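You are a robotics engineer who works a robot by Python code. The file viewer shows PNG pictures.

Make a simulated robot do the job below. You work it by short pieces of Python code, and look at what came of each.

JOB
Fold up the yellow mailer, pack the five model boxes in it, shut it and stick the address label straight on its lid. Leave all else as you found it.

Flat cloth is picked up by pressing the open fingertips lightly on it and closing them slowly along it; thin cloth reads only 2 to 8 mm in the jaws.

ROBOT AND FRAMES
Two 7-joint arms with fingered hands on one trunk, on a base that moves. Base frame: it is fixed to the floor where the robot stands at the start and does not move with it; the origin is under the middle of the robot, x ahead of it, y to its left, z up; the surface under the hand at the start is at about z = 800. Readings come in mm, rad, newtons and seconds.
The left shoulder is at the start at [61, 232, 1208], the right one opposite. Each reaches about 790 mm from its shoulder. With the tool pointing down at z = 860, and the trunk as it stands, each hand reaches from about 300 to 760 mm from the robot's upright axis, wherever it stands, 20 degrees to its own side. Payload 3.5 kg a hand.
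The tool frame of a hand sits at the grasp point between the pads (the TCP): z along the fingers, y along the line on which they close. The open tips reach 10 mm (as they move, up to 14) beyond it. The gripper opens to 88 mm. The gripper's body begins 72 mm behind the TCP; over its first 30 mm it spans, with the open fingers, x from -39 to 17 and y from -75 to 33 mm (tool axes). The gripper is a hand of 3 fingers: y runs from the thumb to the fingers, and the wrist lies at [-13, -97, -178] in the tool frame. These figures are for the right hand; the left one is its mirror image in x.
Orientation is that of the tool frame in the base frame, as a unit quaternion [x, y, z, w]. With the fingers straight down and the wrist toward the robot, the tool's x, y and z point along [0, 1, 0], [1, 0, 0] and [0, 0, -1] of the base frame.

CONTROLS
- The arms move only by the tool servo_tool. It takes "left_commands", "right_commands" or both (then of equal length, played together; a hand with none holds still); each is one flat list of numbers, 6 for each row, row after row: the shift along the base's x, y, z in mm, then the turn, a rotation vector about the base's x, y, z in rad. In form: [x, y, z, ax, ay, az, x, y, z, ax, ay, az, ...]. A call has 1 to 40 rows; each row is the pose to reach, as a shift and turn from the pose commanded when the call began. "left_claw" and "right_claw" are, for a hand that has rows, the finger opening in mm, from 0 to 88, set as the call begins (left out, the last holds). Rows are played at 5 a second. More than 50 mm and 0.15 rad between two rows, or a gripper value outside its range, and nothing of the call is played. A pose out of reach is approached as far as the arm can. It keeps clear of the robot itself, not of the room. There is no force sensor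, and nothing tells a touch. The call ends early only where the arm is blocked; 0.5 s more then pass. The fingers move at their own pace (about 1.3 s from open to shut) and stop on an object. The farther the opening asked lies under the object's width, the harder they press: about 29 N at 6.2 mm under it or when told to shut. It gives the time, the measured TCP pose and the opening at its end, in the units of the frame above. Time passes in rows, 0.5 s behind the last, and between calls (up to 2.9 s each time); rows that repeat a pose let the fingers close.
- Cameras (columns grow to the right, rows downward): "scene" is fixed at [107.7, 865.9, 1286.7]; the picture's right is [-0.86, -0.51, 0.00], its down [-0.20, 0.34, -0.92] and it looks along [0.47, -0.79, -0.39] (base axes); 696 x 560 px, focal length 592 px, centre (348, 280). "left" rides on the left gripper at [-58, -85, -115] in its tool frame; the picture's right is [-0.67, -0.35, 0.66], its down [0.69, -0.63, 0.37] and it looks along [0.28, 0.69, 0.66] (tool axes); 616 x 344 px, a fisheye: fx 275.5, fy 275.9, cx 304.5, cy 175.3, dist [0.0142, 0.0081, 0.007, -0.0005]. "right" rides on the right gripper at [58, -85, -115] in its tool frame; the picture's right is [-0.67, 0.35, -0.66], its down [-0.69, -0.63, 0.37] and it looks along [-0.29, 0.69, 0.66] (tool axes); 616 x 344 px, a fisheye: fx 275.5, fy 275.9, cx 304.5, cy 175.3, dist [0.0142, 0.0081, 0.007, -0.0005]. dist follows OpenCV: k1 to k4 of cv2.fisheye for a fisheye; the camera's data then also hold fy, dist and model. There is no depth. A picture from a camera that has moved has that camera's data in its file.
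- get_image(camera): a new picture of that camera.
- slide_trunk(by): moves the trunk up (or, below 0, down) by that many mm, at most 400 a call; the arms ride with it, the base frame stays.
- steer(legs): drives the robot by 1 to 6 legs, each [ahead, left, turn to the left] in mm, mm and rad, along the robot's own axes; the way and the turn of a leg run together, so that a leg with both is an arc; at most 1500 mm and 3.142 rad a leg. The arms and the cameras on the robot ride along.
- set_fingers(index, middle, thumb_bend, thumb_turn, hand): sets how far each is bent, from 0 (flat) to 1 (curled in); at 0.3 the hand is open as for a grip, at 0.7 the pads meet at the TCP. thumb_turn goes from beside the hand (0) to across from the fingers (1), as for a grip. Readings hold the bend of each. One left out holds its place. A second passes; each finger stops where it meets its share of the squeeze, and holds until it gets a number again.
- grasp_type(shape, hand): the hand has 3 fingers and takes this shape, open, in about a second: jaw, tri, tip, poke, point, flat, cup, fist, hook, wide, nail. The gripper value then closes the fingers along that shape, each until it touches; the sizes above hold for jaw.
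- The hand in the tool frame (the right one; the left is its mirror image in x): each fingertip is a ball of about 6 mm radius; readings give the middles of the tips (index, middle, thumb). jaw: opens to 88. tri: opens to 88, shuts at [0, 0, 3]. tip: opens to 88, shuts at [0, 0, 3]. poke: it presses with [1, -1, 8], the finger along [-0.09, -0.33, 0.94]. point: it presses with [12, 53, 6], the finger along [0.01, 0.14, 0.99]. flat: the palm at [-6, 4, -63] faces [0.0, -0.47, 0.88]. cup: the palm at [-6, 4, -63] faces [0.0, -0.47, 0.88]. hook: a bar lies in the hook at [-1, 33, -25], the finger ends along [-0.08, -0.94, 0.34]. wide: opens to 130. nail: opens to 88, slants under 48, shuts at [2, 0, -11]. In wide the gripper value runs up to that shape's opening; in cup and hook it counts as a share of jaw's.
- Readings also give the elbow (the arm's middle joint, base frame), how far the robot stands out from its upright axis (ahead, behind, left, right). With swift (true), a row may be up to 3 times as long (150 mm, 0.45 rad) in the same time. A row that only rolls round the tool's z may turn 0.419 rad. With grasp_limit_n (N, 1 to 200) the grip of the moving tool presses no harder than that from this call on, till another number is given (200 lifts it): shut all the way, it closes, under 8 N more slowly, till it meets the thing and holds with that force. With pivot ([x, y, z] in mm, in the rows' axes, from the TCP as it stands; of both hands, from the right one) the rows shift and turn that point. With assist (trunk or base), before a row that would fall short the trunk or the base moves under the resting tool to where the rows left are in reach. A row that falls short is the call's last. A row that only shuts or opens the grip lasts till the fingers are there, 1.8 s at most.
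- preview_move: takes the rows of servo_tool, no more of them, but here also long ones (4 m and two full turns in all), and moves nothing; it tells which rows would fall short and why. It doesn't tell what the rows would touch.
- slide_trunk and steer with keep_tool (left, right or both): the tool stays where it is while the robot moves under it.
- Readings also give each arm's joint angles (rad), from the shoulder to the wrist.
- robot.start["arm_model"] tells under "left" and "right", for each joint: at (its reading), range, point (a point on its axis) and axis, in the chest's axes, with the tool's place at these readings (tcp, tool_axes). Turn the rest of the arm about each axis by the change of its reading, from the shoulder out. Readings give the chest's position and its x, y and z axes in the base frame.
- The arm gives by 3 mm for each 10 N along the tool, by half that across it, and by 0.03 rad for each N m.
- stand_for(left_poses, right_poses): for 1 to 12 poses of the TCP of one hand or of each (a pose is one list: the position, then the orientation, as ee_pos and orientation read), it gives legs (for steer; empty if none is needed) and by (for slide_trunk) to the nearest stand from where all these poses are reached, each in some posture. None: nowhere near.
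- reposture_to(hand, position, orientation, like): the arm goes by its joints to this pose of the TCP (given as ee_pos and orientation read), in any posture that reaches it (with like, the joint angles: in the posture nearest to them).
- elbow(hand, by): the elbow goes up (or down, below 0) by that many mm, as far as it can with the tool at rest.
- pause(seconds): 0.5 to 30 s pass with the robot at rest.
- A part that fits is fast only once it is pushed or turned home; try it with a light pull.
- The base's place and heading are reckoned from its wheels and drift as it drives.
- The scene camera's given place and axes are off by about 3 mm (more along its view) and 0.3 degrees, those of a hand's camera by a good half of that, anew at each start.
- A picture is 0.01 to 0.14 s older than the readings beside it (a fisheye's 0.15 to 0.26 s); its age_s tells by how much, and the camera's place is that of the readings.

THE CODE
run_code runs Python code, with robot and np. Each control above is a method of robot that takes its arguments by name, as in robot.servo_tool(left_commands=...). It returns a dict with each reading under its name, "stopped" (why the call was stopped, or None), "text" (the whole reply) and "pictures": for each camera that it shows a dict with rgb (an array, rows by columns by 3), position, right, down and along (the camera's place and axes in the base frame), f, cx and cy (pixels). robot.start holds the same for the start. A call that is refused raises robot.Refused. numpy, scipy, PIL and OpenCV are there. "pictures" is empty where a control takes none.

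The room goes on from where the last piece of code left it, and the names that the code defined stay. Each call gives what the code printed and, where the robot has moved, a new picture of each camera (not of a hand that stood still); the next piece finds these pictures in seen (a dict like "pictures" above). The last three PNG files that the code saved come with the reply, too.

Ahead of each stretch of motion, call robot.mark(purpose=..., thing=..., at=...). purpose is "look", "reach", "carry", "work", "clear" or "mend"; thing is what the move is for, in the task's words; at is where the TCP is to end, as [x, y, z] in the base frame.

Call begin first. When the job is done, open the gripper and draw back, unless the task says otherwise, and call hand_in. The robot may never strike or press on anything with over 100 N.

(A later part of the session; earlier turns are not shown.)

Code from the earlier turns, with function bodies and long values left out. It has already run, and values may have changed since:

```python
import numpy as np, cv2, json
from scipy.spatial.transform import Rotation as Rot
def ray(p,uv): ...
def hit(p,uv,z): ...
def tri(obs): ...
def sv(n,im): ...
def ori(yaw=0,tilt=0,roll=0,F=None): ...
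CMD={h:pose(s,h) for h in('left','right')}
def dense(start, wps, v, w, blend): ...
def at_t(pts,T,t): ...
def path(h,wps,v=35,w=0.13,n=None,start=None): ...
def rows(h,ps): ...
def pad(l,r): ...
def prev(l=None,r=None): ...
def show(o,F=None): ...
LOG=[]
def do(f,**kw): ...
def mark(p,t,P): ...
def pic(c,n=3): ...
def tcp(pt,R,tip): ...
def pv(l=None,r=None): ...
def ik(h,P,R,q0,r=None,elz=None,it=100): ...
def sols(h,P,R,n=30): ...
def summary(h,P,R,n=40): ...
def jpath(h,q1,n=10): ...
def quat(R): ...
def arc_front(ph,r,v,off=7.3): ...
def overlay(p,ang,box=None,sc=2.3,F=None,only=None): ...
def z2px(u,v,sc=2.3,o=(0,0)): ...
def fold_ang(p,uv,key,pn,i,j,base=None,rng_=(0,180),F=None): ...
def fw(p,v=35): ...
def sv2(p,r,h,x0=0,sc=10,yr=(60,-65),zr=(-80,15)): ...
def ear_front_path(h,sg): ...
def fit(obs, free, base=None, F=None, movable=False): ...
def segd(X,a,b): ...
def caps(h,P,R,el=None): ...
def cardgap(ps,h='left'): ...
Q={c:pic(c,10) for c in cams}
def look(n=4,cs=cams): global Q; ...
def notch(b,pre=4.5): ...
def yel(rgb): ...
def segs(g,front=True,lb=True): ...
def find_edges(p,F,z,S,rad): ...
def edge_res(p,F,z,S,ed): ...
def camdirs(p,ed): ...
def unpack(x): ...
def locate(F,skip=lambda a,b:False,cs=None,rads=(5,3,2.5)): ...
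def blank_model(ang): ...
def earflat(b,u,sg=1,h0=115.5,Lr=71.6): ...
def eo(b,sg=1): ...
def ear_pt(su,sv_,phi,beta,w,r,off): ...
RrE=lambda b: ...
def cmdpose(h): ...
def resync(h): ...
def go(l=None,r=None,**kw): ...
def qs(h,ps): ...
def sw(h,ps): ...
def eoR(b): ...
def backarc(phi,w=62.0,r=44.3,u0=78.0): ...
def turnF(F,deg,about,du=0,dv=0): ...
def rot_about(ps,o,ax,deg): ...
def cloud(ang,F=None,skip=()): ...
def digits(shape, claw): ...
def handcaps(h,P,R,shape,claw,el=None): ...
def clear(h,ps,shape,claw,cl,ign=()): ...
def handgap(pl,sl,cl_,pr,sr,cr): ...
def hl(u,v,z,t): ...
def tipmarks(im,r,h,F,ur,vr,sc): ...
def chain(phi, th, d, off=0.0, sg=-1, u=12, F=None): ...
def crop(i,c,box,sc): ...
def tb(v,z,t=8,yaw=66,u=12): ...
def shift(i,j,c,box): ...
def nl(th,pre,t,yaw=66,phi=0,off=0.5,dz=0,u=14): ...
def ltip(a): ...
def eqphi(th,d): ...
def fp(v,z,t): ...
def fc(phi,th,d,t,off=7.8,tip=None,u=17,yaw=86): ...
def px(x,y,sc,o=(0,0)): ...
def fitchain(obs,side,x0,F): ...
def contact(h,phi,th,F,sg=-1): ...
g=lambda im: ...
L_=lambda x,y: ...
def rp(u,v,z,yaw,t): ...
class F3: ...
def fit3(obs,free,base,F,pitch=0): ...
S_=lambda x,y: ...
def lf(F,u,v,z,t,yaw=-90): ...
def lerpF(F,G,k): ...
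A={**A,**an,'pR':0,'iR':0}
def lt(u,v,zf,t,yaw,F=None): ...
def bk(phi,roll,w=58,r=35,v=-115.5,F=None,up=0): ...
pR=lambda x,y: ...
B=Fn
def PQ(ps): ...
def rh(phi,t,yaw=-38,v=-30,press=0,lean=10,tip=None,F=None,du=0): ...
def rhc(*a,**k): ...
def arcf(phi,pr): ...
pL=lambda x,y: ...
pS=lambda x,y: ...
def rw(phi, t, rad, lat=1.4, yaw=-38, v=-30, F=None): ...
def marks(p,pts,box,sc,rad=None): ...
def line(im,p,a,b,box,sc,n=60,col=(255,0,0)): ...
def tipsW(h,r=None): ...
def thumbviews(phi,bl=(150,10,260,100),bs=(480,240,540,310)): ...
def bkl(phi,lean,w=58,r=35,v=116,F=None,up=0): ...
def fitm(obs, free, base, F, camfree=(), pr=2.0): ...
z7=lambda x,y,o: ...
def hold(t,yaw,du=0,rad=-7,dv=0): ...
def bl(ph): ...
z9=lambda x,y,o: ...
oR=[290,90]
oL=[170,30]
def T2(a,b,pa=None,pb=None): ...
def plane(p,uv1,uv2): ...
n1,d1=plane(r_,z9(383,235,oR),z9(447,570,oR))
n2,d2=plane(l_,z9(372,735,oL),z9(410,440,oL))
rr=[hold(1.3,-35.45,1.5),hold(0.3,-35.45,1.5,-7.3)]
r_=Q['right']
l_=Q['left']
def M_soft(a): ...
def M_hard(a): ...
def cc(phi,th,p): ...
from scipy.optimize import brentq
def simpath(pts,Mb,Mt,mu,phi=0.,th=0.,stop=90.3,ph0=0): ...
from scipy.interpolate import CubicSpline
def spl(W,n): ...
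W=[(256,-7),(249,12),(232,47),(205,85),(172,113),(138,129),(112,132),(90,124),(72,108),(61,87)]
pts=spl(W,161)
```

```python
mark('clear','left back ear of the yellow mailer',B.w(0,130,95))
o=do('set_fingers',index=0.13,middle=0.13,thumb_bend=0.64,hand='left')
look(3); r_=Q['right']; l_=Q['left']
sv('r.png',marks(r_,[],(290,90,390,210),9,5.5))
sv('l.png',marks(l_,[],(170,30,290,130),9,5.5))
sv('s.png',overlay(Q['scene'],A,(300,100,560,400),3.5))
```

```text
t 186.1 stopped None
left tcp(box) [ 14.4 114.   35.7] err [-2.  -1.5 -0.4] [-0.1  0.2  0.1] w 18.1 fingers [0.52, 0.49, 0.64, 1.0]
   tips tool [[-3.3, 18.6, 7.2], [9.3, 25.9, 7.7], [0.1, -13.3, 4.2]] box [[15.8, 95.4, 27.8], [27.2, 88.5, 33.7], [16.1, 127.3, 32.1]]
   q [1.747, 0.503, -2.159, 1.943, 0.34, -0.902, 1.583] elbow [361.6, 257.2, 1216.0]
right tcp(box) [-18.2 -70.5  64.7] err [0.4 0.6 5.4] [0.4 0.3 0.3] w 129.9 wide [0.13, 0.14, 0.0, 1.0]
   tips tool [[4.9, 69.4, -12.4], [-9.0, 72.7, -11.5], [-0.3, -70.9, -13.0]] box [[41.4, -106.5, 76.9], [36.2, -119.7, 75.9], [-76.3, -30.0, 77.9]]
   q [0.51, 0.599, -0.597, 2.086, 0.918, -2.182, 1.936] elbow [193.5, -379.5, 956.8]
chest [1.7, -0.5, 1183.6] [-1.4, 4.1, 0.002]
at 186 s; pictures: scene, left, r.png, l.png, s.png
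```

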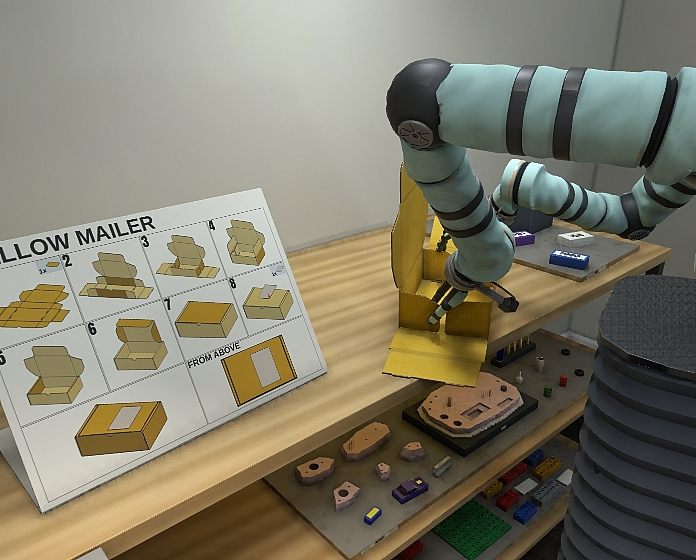

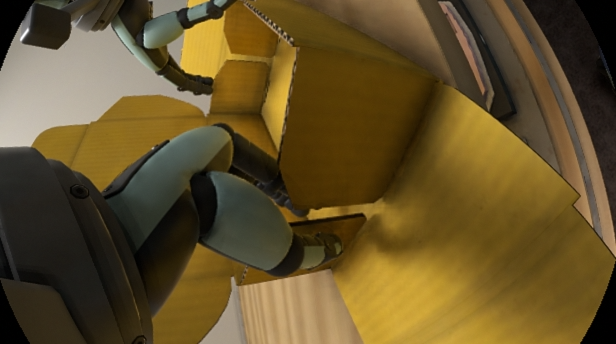

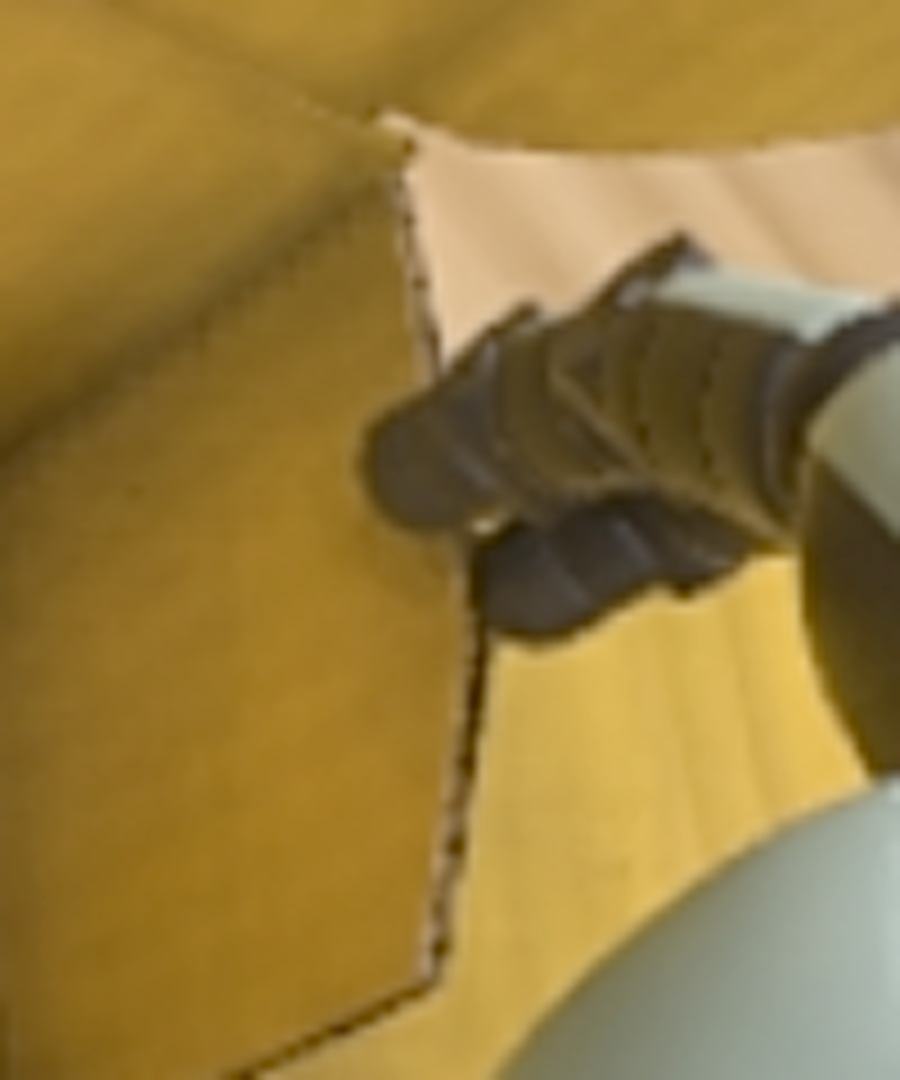

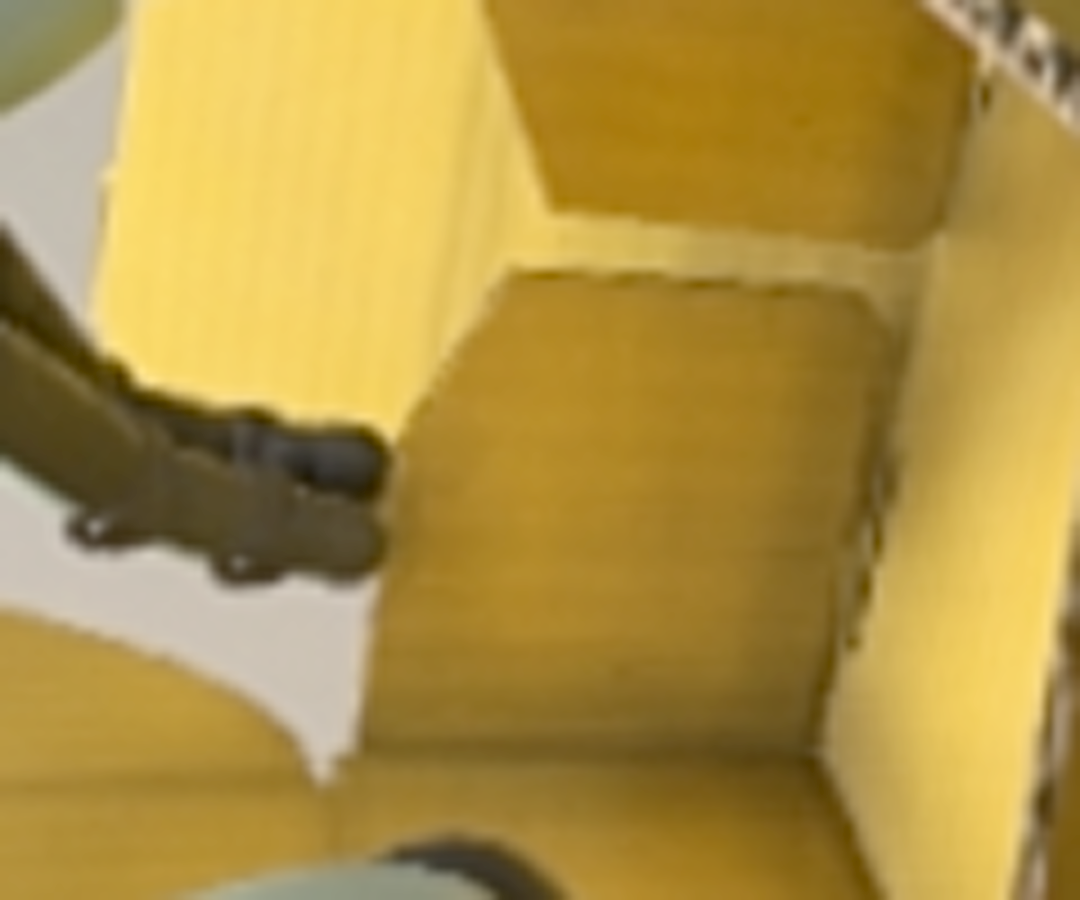

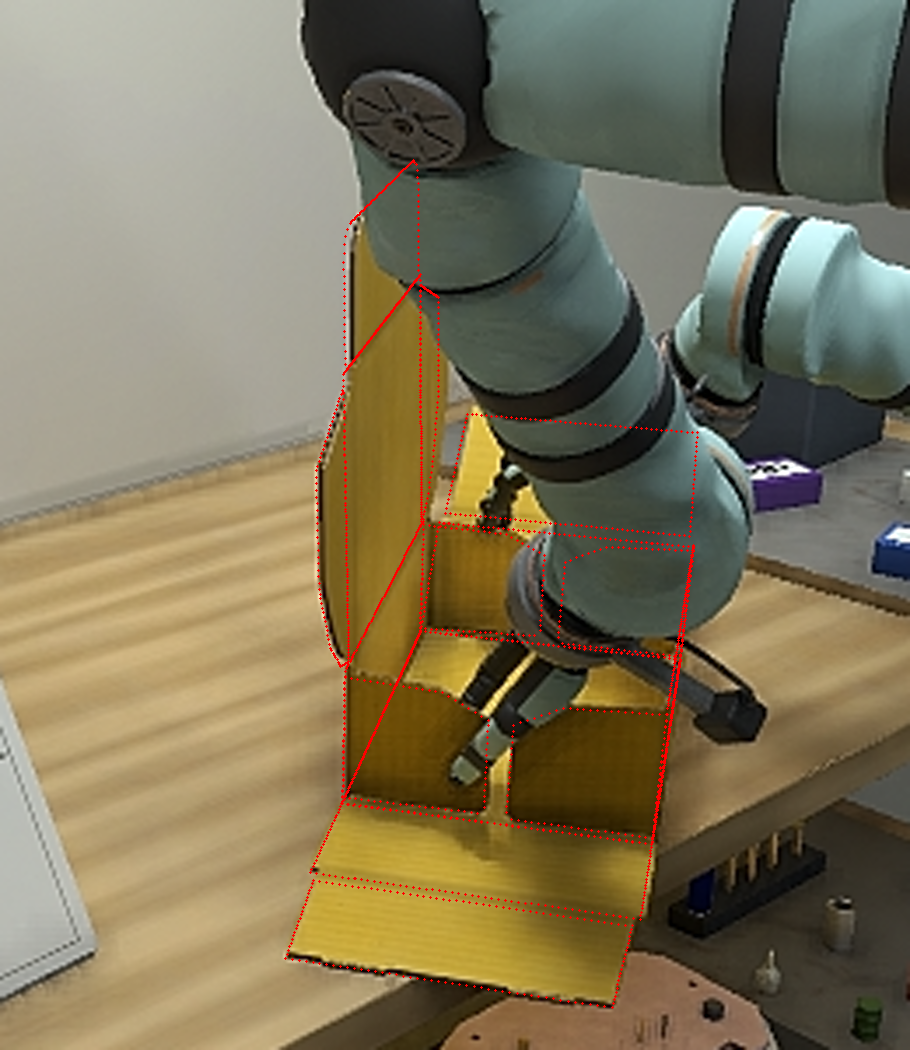

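```python
_dig=digits
def digits(shape,claw):
    if shape!='fing': return _dig(shape,claw)
    y=claw  # y of the fingertips, thumb bent
    ft=np.array([y,np.interp(y,[6,22,50,75],[4,7.5,4,-5])]); pip=np.array([np.interp(y,[6,50,75],[27,46,57]),np.interp(y,[6,50,75],[-23,-28,-36])])
    return {'ix1':((5,*ft),(7,*pip),7),'ix2':((7,*pip),(10,27,-62),9),'md1':((-8.5,*ft),(-10,*pip),7),'md2':((-10,*pip),(-12,27,-62),9),
            'th1':((0,-13,4),(0,-19,-16),7),'th2':((0,-19,-16),(0,-22,-41),9),'th3':((0,-22,-41),(2,-20,-68),14)}
FT=np.array([2,74,-5.])
def fl(u,v,z,t,roll=0,yaw=-90,tip=None): return tcp(B.w(u,v,z),ori(yaw,t,roll,B),FT if tip is None else tip)
def smooth(ps,k=1):
    for _ in range(k):
        out=[ps[0]]
        for a,b,c in zip(ps,ps[1:],ps[2:]):
            out.append(((a[0]+2*b[0]+c[0])/4,Rot.from_matrix([a[1],b[1],c[1]]).mean([1,2,1]).as_matrix()))
        ps=out+[ps[-1]]
    return ps
wps=[(B.w(2,120,70),ori(-88,6,26,B),22),fl(-30,125,125,24,12),fl(-48,225,92,33,3),fl(-52,285,25,35),fl(-52,288,-16,35)+(22,)]
l=smooth([CMD['left']]+path('left',wps,v=38,w=0.14))[1:]
ys=np.minimum(25+5*np.arange(1,len(l)+1),75)
print(len(l),pv(l=l),cardgap(l)); print(clear('left',l,'fing',ys,cloud(A))); print(clear('left',l,'fing',75,cloud(A)))
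print(handgap(l,'fing',75,[CMD['right']],'wide',130))
for P,R in l: print(np.round(B.l(P+R@FT)),np.round(B.l(P+R@[0,-13,4])),np.round(P+R@[13,-97,-178]))
print(np.round(qs('left',l)[-1],2))
```

```text
12 every row is in reach (np.float64(191.14707123220975), 'palm2', 11)
[(9, 'th1', 'ebL'), (16, 'md1', 'ebL'), (13, 'ix1', 'efL'), (21, 'ix1', 'efL'), (40, 'ix1', 'efL'), (53, 'th1', 'iL'), (36, 'th1', 'iL'), (32, 'th1', 'iL'), (41, 'ix1', 'iL'), (21, 'ix1', 'iL'), (10, 'md1', 'iL'), (17, 'ix1', 'iL')]
[(9, 'th1', 'ebL'), (20, 'th1', 'efL'), (38, 'th1', 'efL'), (38, 'ix1', 'efL'), (44, 'ix1', 'efL'), (53, 'th1', 'iL'), (36, 'th1', 'iL'), (32, 'th1', 'iL'), (46, 'md1', 'iL'), (21, 'ix1', 'iL'), (10, 'md1', 'iL'), (17, 'ix1', 'iL')]
[(69, 'palm1', 'cam'), (63, 'ix2', 'cam'), (67, 'ix2', 'cam'), (77, 'ix1', 'cam'), (96, 'ix1', 'cam'), (127, 'ix1', 'cam'), (162, 'ix1', 'cam'), (197, 'ix1', 'cam'), (232, 'ix1', 'cam'), (262, 'ix1', 'cam'), (281, 'ix1', 'cam'), (296, 'md1', 'cam')]
[10. 46. 65.] [  9. 132.  50.] [ 336.   88. 1012.]
[ 0. 57. 85.] [  0. 142.  64.] [ 330.  110. 1022.]
[-11.  79. 101.] [-11. 161.  72.] [ 325.  146. 1023.]
[-22. 106. 113.] [-21. 185.  76.] [ 319.  185. 1017.]
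[-31. 135. 117.] [-31. 211.  73.] [ 313.  224. 1004.]
[-38. 169. 111.] [-39. 241.  62.] [307. 263. 983.]
[-44. 203.  97.] [-45. 273.  45.] [300. 300. 958.]
[-48. 233.  79.] [-49. 301.  24.] [295. 332. 931.]
[-50. 259.  54.] [-52. 326.  -2.] [290. 358. 901.]
[-52. 278.  28.] [-53. 344. -29.] [287. 378. 873.]
[-52. 286.   5.] [-54. 352. -52.] [286. 386. 849.]
[-52. 288. -16.] [-54. 354. -73.] [285. 388. 828.]
[ 0.07  0.94 -0.65  1.59 -0.95  0.94  0.89]
at 186 s; pictures: scene
```

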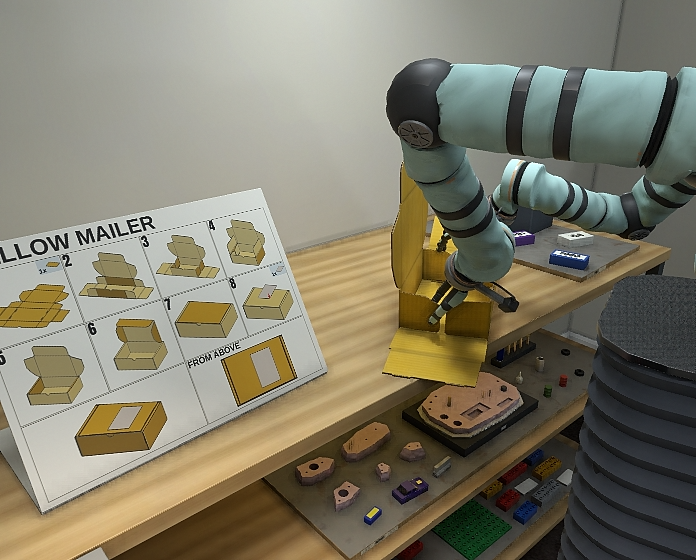

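```python
mark('reach','left side flap of the yellow mailer',l[-1][0])
o=go(l,None,grasp_limit_n=20)
look(3); r_=Q['right']; l_=Q['left']
sv('r.png',marks(r_,[],(290,90,390,210),6,5.5))
sv('l.png',overlay(Q['left'],A,None,2.3))
im=marks(Q['scene'],tipsW('left'),(340,140,600,480),3,5.5); sv('s.png',im)
```

```text
t 189.2 stopped None
left tcp(box) [-54.2 348.3 -61.5] err [-0.2  2.6  1. ] [-0.2  0.1 -0. ] w 51.0 fingers [0.27, 0.13, 0.64, 1.0]
   tips tool [[-5.6, 51.8, 0.9], [8.4, 74.3, -4.3], [0.1, -13.3, 4.2]] box [[-59.7, 305.5, -32.4], [-45.7, 290.1, -15.2], [-54.1, 356.8, -72.6]]
   q [0.086, 0.972, -0.682, 1.597, -0.89, 0.918, 0.862] elbow [67.8, 476.4, 995.1]
right tcp(box) [-18.6 -70.8  65.2] err [0.1 0.3 5.9] [0.3 0.3 0.3] w 129.8 wide [0.13, 0.15, 0.0, 1.0]
   tips tool [[4.9, 69.4, -12.4], [-8.4, 70.7, -10.8], [-0.3, -70.9, -13.0]] box [[41.0, -106.8, 77.5], [34.5, -118.4, 75.9], [-76.7, -30.3, 78.3]]
   q [0.511, 0.599, -0.599, 2.082, 0.916, -2.178, 1.934] elbow [193.5, -379.5, 956.8]
chest [0.6, 2.2, 1183.7] [-1.4, 4.1, 0.002]
at 189 s; pictures: scene, left, r.png, l.png, s.png
```

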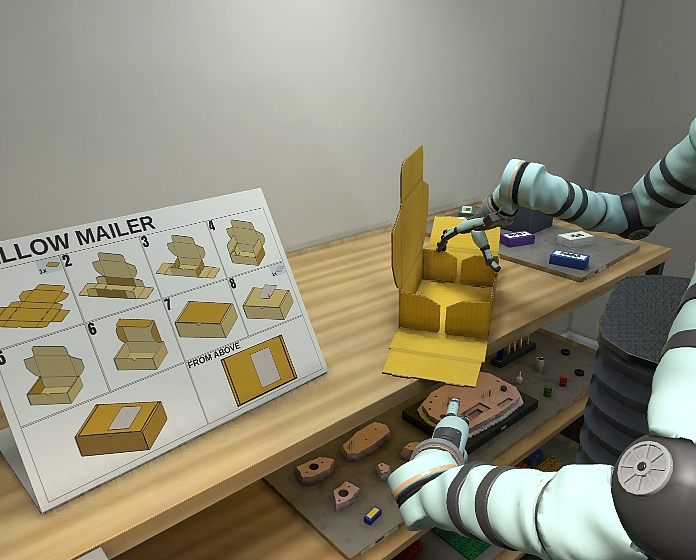

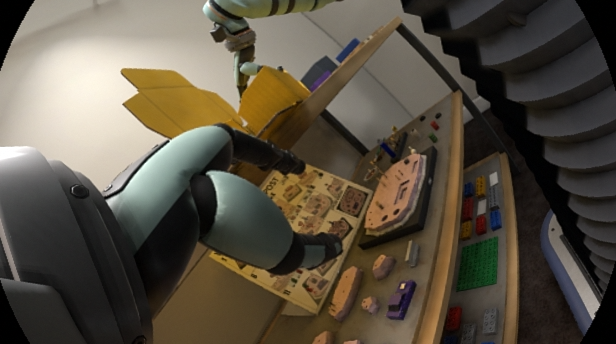

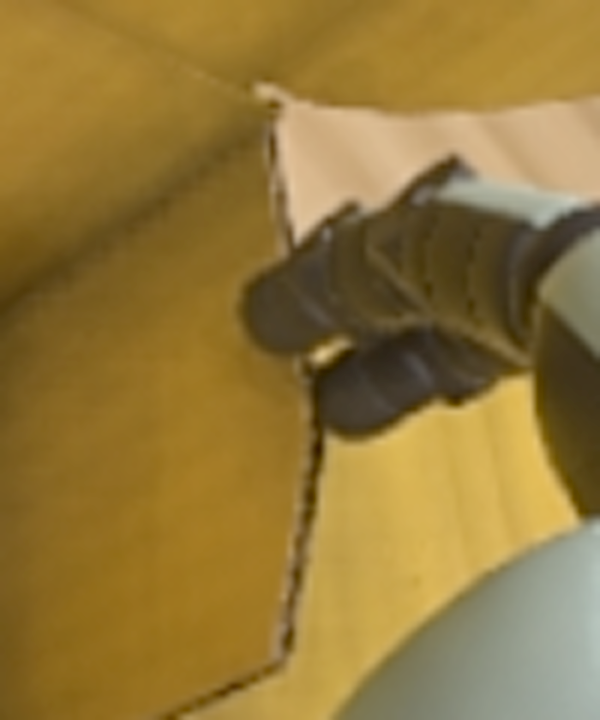

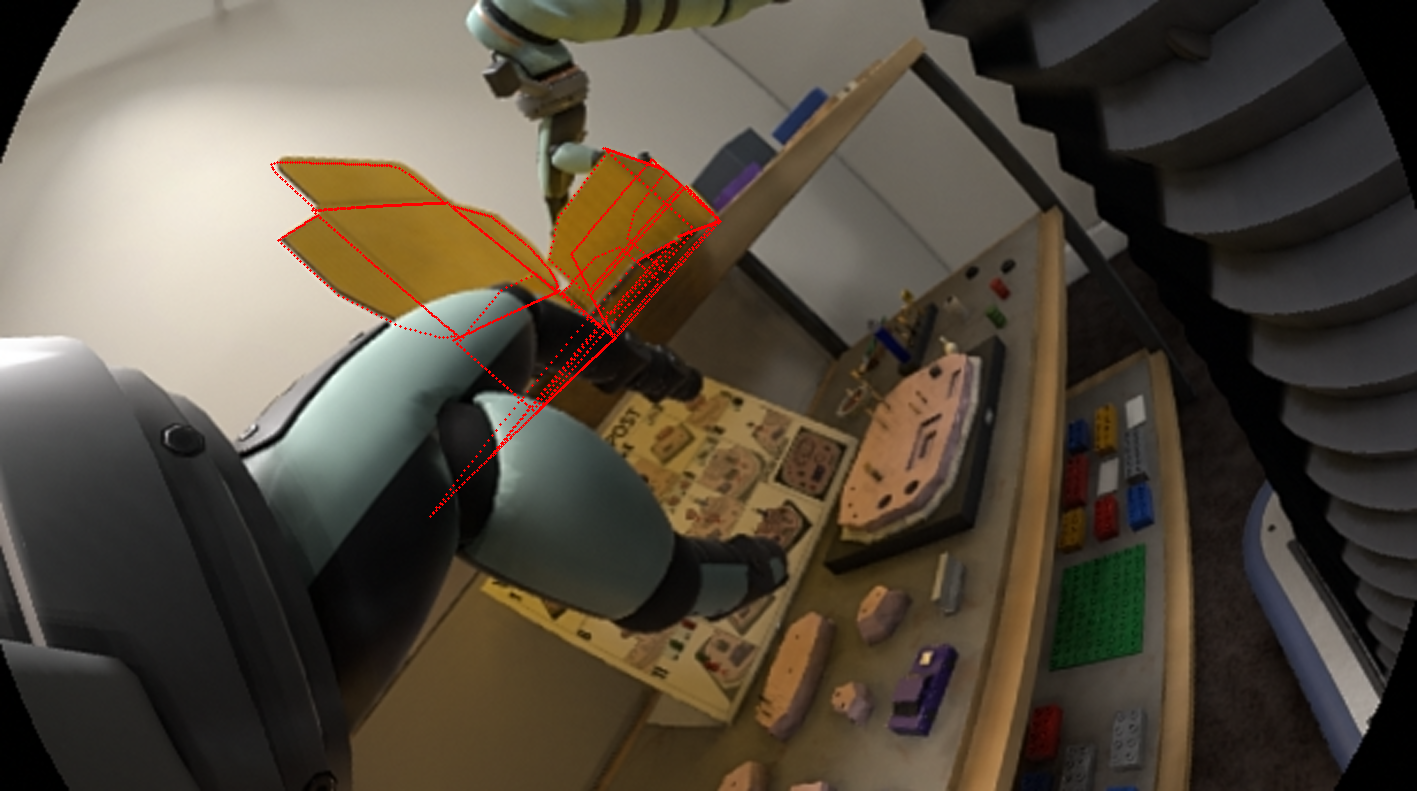

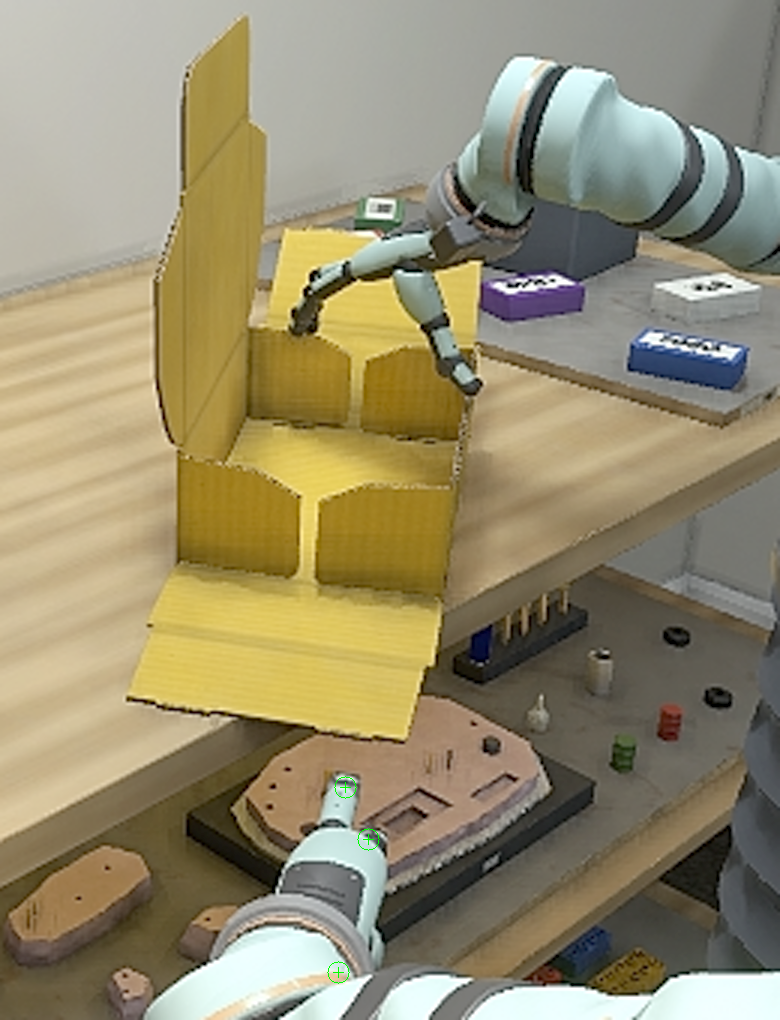

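```python
WP=[(271,-19),(257,-17),(252,-5),(248,13),(241,30),(232,47),(219,67),(205,85),(189,100),(172,113),(155,123),(138,129)]
l=[fl(-52+7*max(i-3,0)/8,v,z,35-5*max(i-3,0)/8) for i,(v,z) in enumerate(WP)]
print(pv(l=l))
E1=hit(Q['scene'],(np.array([245,722])+.5)/3-.5+[340,140],800); print(np.round(B.l(E1)))
mark('work','left side wall of the yellow mailer: fold it up',l[-1][0])
o=go(l,None)
look(3); r_=Q['right']; l_=Q['left']
sv('r.png',overlay(r_,A,None,2))
A['sL']=80; A['pL']=A['iL']=8
sv('l.png',overlay(Q['left'],A,None,2.3))
sv('s.png',overlay(Q['scene'],A,(320,130,560,400),3.7))
```

```text
every row is in reach
[  8. 270.   0.]
t 192.9 stopped None
left tcp(box) [-48.4 197.9  86.4] err [-1.4 -1.7 -1.3] [-0.3 -0.2 -0. ] w 68.0 fingers [0.14, 0.11, 0.65, 1.0]
   tips tool [[-6.8, 68.7, -8.7], [17.3, 76.6, -8.6], [0.1, -13.3, 4.2]] box [[-55.3, 143.0, 128.5], [-31.2, 136.1, 132.5], [-48.3, 207.3, 76.1]]
   q [0.845, 1.159, -1.302, 2.138, -1.297, 0.127, 2.229] elbow [217.8, 479.7, 1096.0]
right tcp(box) [-18.5 -71.   65. ] err [0.1 0.2 5.7] [0.3 0.3 0.3] w 129.8 wide [0.13, 0.15, 0.0, 1.0]
   tips tool [[4.9, 69.4, -12.4], [-8.4, 70.7, -10.8], [-0.3, -70.9, -13.0]] box [[41.1, -106.9, 77.3], [34.5, -118.5, 75.7], [-76.7, -30.5, 78.1]]
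   q [0.511, 0.599, -0.599, 2.086, 0.916, -2.18, 1.934] elbow [193.7, -381.3, 955.0]
chest [1.8, 1.5, 1183.8] [-1.4, 4.1, 0.002]
at 193 s; pictures: scene, left, r.png, l.png, s.png
```

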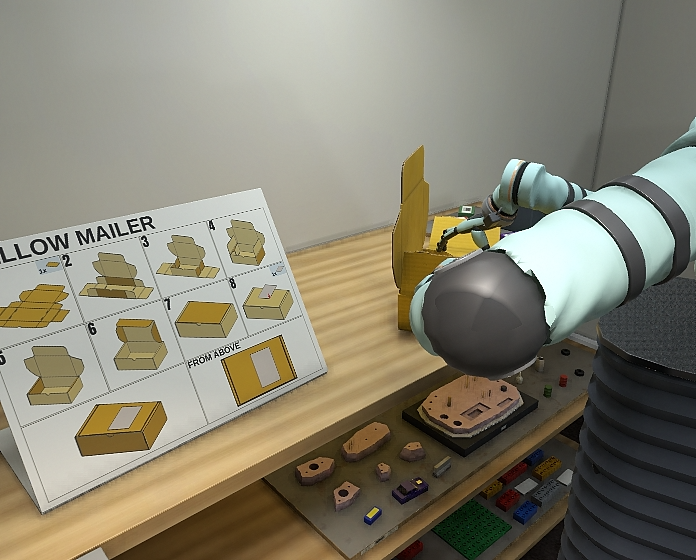

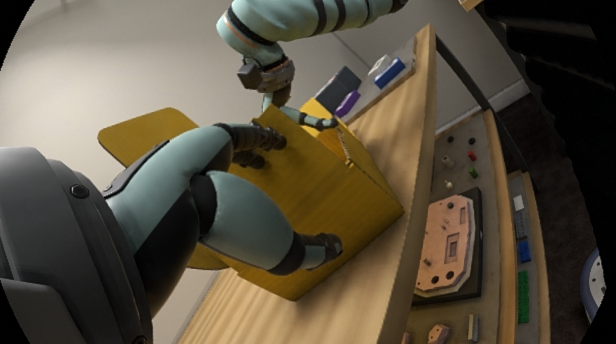

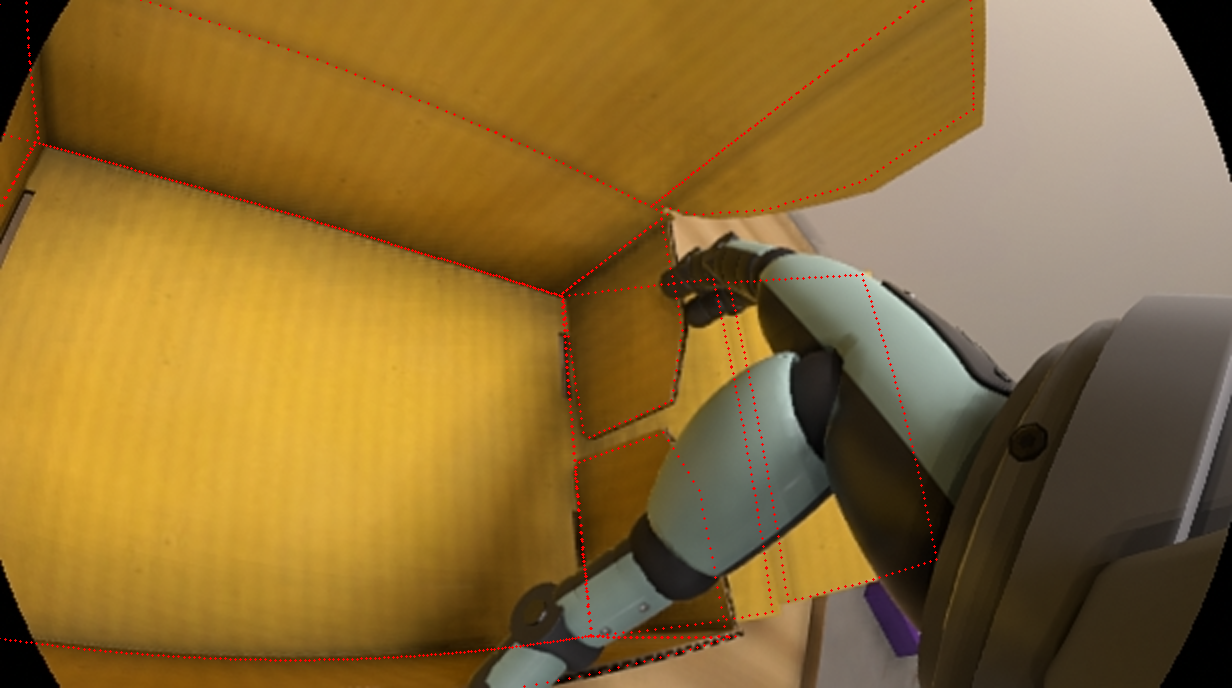

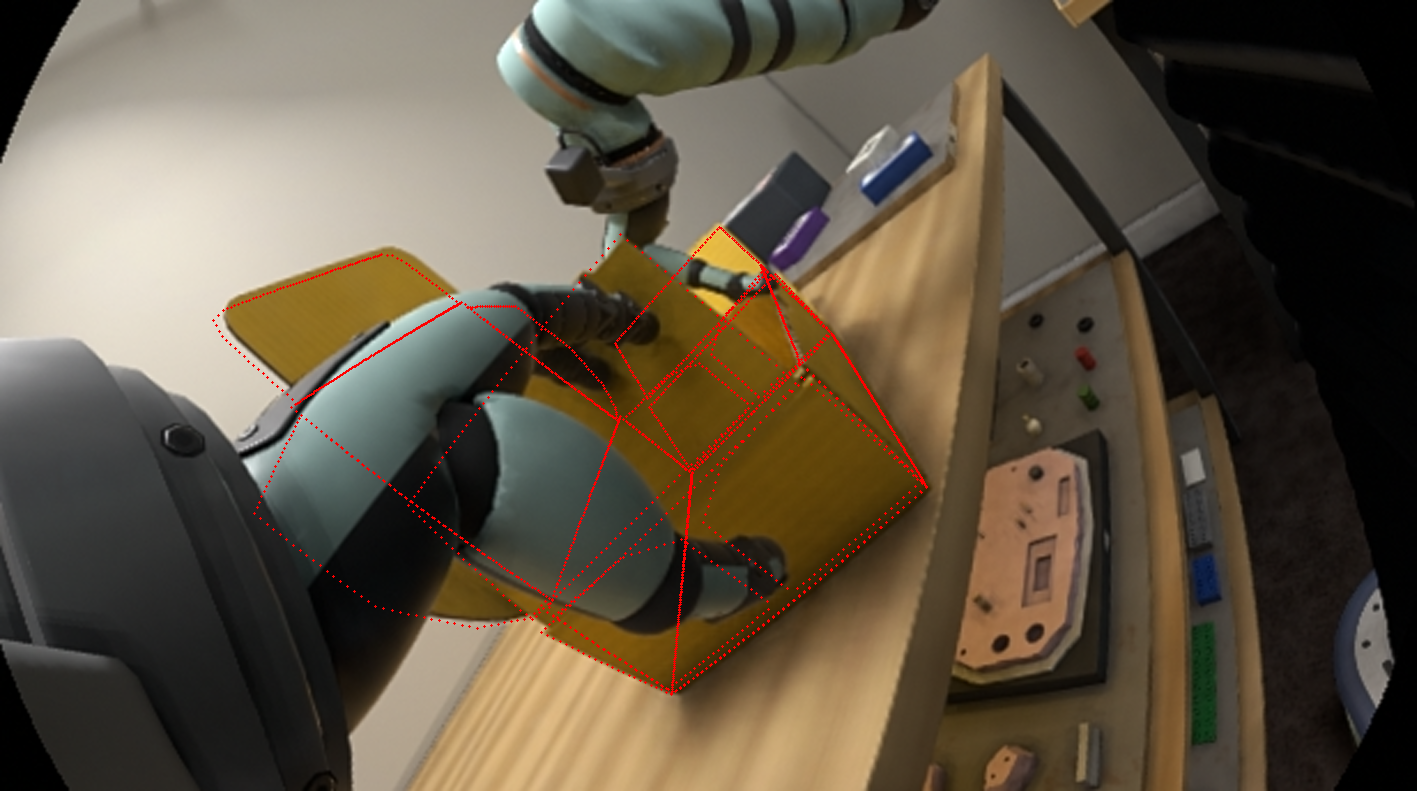

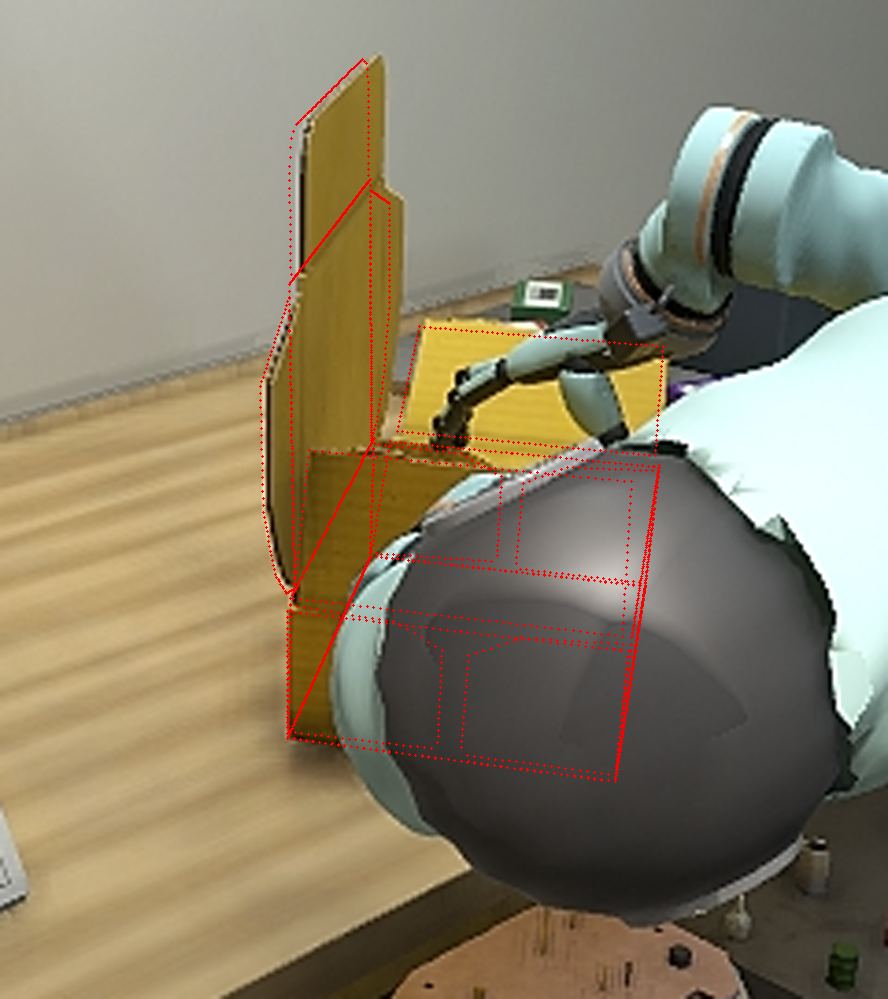

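```python
FT=np.array([2,75,-8.])
WP=[(125,132),(112,132),(100,129),(90,124),(80,117),(71,109)]
l=[fl(-45,v,z,30-0.3*i) for i,(v,z) in enumerate(WP)]
l2=[fl(-45,v,z,t) for v,z,t in((63,100,28),(57.5,92,27.5),(54,85,27))]
print(pv(l=l+l2)); print(np.round(qs('left',l+l2),2)); print(handgap(l+l2,'fing',75,[CMD['right']],'wide',130))
mark('work','left side wall of the yellow mailer: roll it over the ears',l2[-1][0])
o=go(l,None)
look(3); r_=Q['right']; l_=Q['left']
A['sL']=90; A['pL']=A['iL']=31; A['lid']=-1
sv('r.png',overlay(r_,A,None,2))
sv('l.png',overlay(Q['left'],A,None,2.3))
sv('s.png',overlay(Q['scene'],A,(320,130,560,400),3.7))
```

```text
every row is in reach
[[ 0.99  1.13 -1.45  2.12 -1.33  0.03  2.37]
 [ 1.17  1.09 -1.65  2.1  -1.26 -0.1   2.44]
 [ 1.25  1.04 -1.74  2.08 -1.16 -0.17  2.41]
 [ 1.28  1.   -1.78  2.06 -1.1  -0.21  2.39]
 [ 1.3   0.95 -1.8   2.03 -1.06 -0.24  2.38]
 [ 1.31  0.91 -1.82  2.   -1.03 -0.25  2.37]
 [ 1.32  0.87 -1.84  1.97 -1.01 -0.27  2.36]
 [ 1.32  0.84 -1.85  1.94 -0.99 -0.28  2.36]
 [ 1.32  0.82 -1.86  1.92 -0.98 -0.28  2.35]]
[(78, 'ix1', 'cam'), (68, 'ix1', 'cam'), (60, 'ix1', 'cam'), (56, 'ix1', 'cam'), (54, 'ix1', 'cam'), (55, 'ix1', 'cam'), (58, 'ix1', 'cam'), (61, 'ix2', 'cam'), (64, 'ix2', 'cam')]
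t 194.7 stopped None
left tcp(box) [-47.5 130.6  66.4] err [-0.5 -2.5  0.2] [-0.3  0.2  0.2] w 68.1 fingers [0.14, 0.13, 0.38, 1.0]
   tips tool [[-7.9, 68.0, -9.2], [2.1, 74.1, -3.8], [0.1, -13.3, 4.2]] box [[-55.1, 75.4, 107.3], [-45.1, 67.5, 105.4], [-47.5, 140.2, 56.3]]
   q [1.285, 0.923, -1.789, 2.011, -1.0, -0.237, 2.316] elbow [305.7, 405.1, 1139.0]
right tcp(box) [-18.4 -71.2  65. ] err [ 0.2 -0.1  5.7] [0.2 0.1 0.1] w 129.9 wide [0.13, 0.16, 0.0, 1.0]
   tips tool [[4.9, 69.4, -12.4], [-8.6, 70.7, -10.8], [-0.3, -70.9, -13.0]] box [[41.0, -107.3, 77.5], [34.2, -119.1, 75.9], [-76.5, -30.4, 77.9]]
   q [0.511, 0.599, -0.599, 2.086, 0.915, -2.182, 1.937] elbow [192.0, -380.9, 952.5]
chest [2.2, 1.1, 1183.9] [-1.4, 4.1, 0.002]
at 195 s; pictures: scene, left, r.png, l.png, s.png
```

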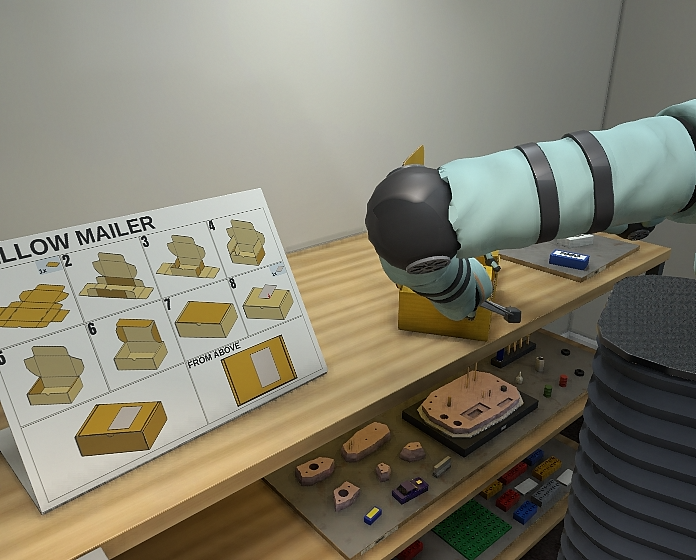

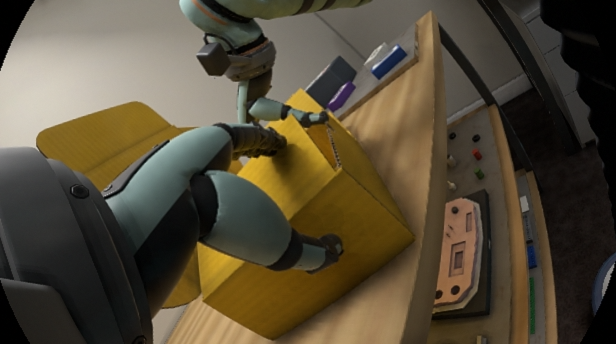

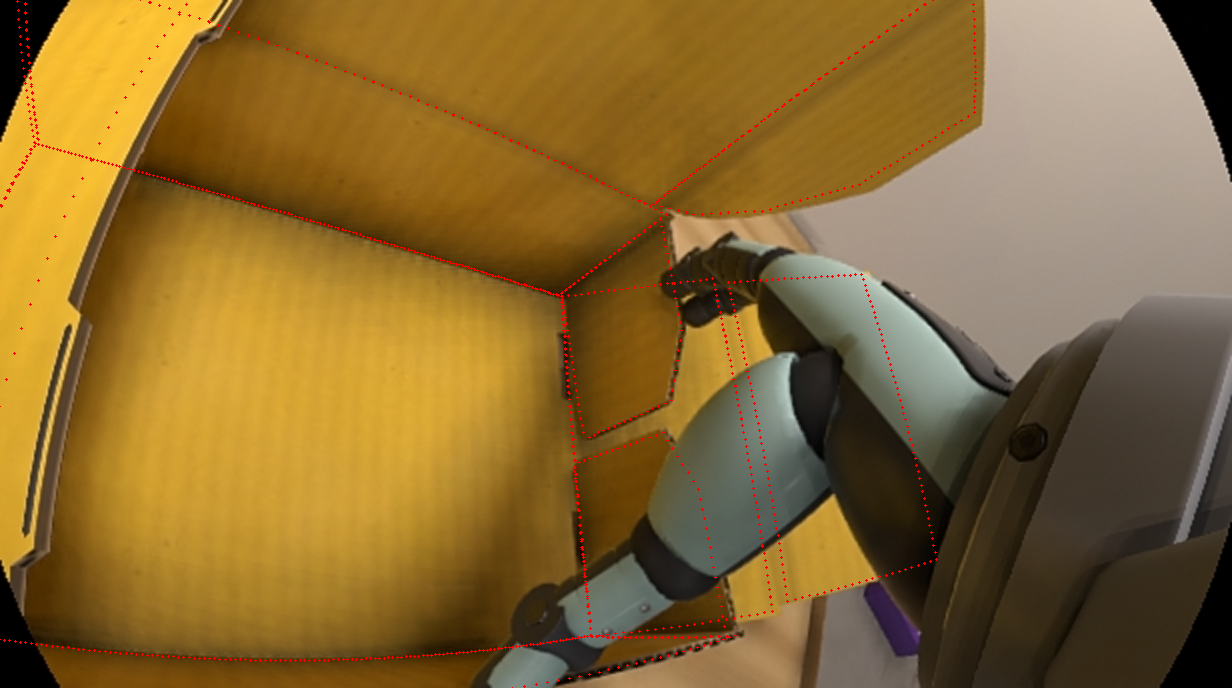

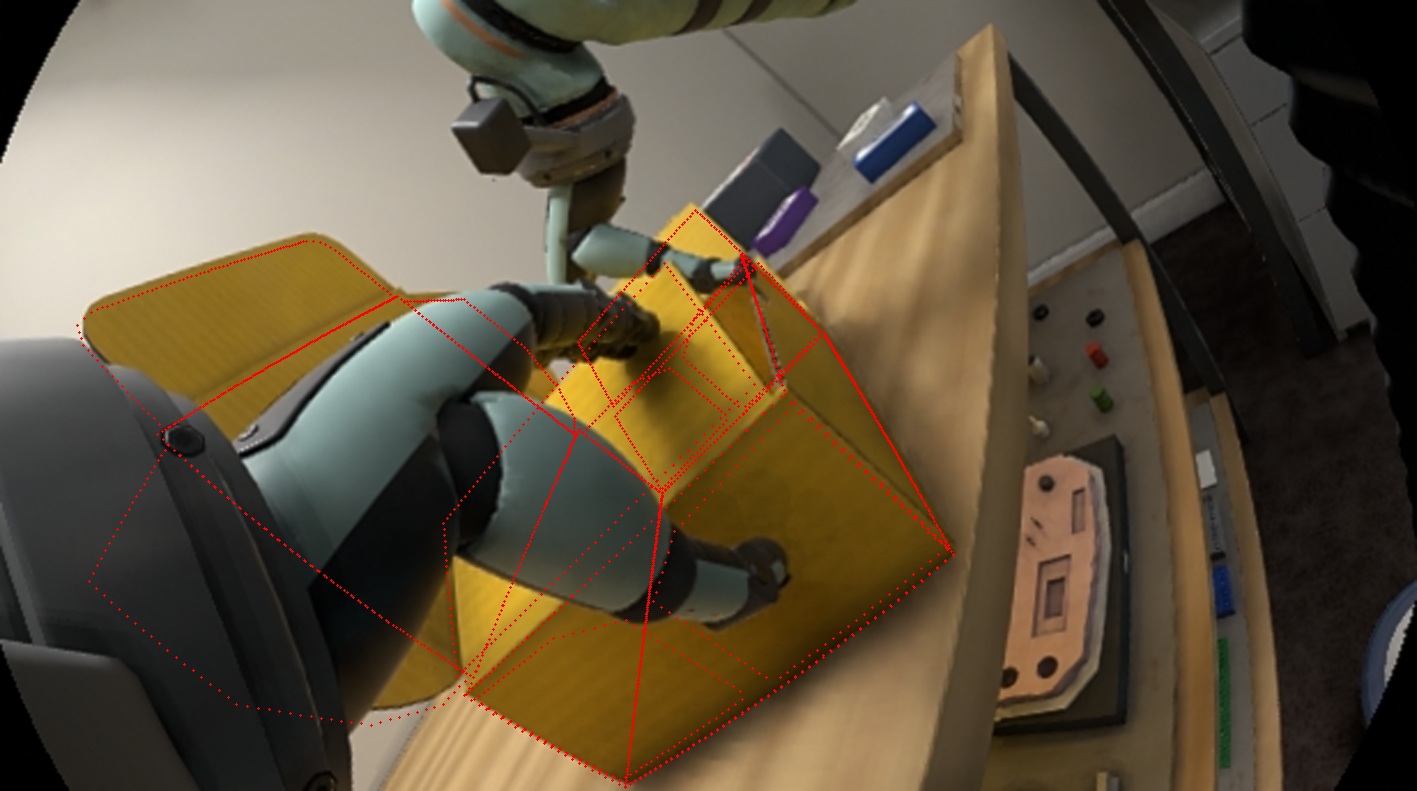

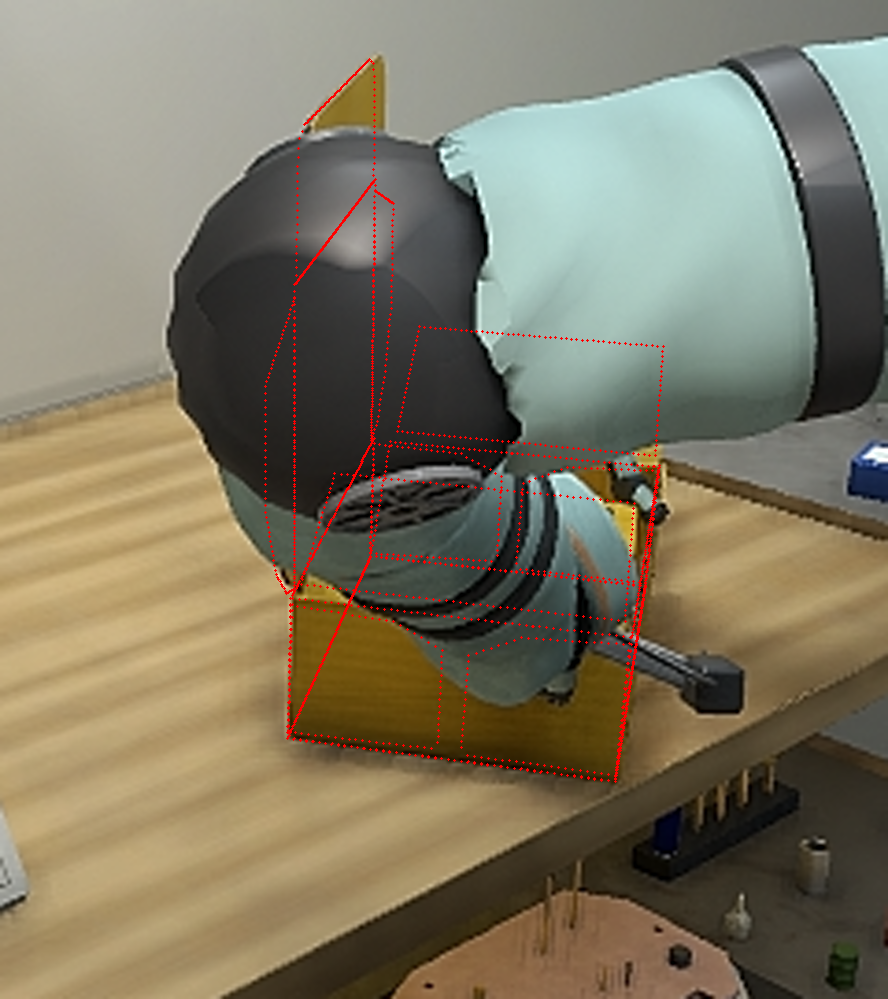

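```python
l2=[fl(-45,v,z,t) for v,z,t in((64,101,28),(59,93,27.5),(56.5,85,27))]
o=go(l2,None)
look(3); r_=Q['right']; l_=Q['left']
A['sL']=90; A['pL']=A['iL']=46
sv('r.png',overlay(r_,A,None,2))
sv('l.png',overlay(Q['left'],A,None,2.3))
```

```text
t 195.8 stopped None
left tcp(box) [-46.7 119.   45.1] err [ 0.3 -0.6  1.3] [-0.4  0.1  0.2] w 67.4 fingers [0.14, 0.16, 0.65, 1.0]
   tips tool [[-8.7, 68.0, -7.8], [1.8, 69.5, -2.2], [0.1, -13.3, 4.2]] box [[-55.2, 62.2, 83.3], [-44.7, 58.4, 79.0], [-46.7, 128.9, 35.3]]
   q [1.288, 0.845, -1.822, 1.941, -0.948, -0.26, 2.286] elbow [313.9, 386.7, 1126.5]
right tcp(box) [-18.5 -71.2  65.1] err [ 0.1 -0.   5.8] [0.4 0.3 0.2] w 129.8 wide [0.13, 0.15, 0.0, 1.0]
   tips tool [[4.9, 69.4, -12.4], [-7.9, 70.5, -10.6], [-0.3, -70.9, -13.0]] box [[41.0, -107.3, 77.3], [34.5, -118.3, 75.4], [-76.6, -30.5, 78.3]]
   q [0.511, 0.599, -0.597, 2.086, 0.918, -2.183, 1.937] elbow [192.0, -380.9, 952.5]
chest [2.0, 1.2, 1183.9] [-1.4, 4.1, 0.002]
at 196 s; pictures: scene, left, r.png, l.png
```

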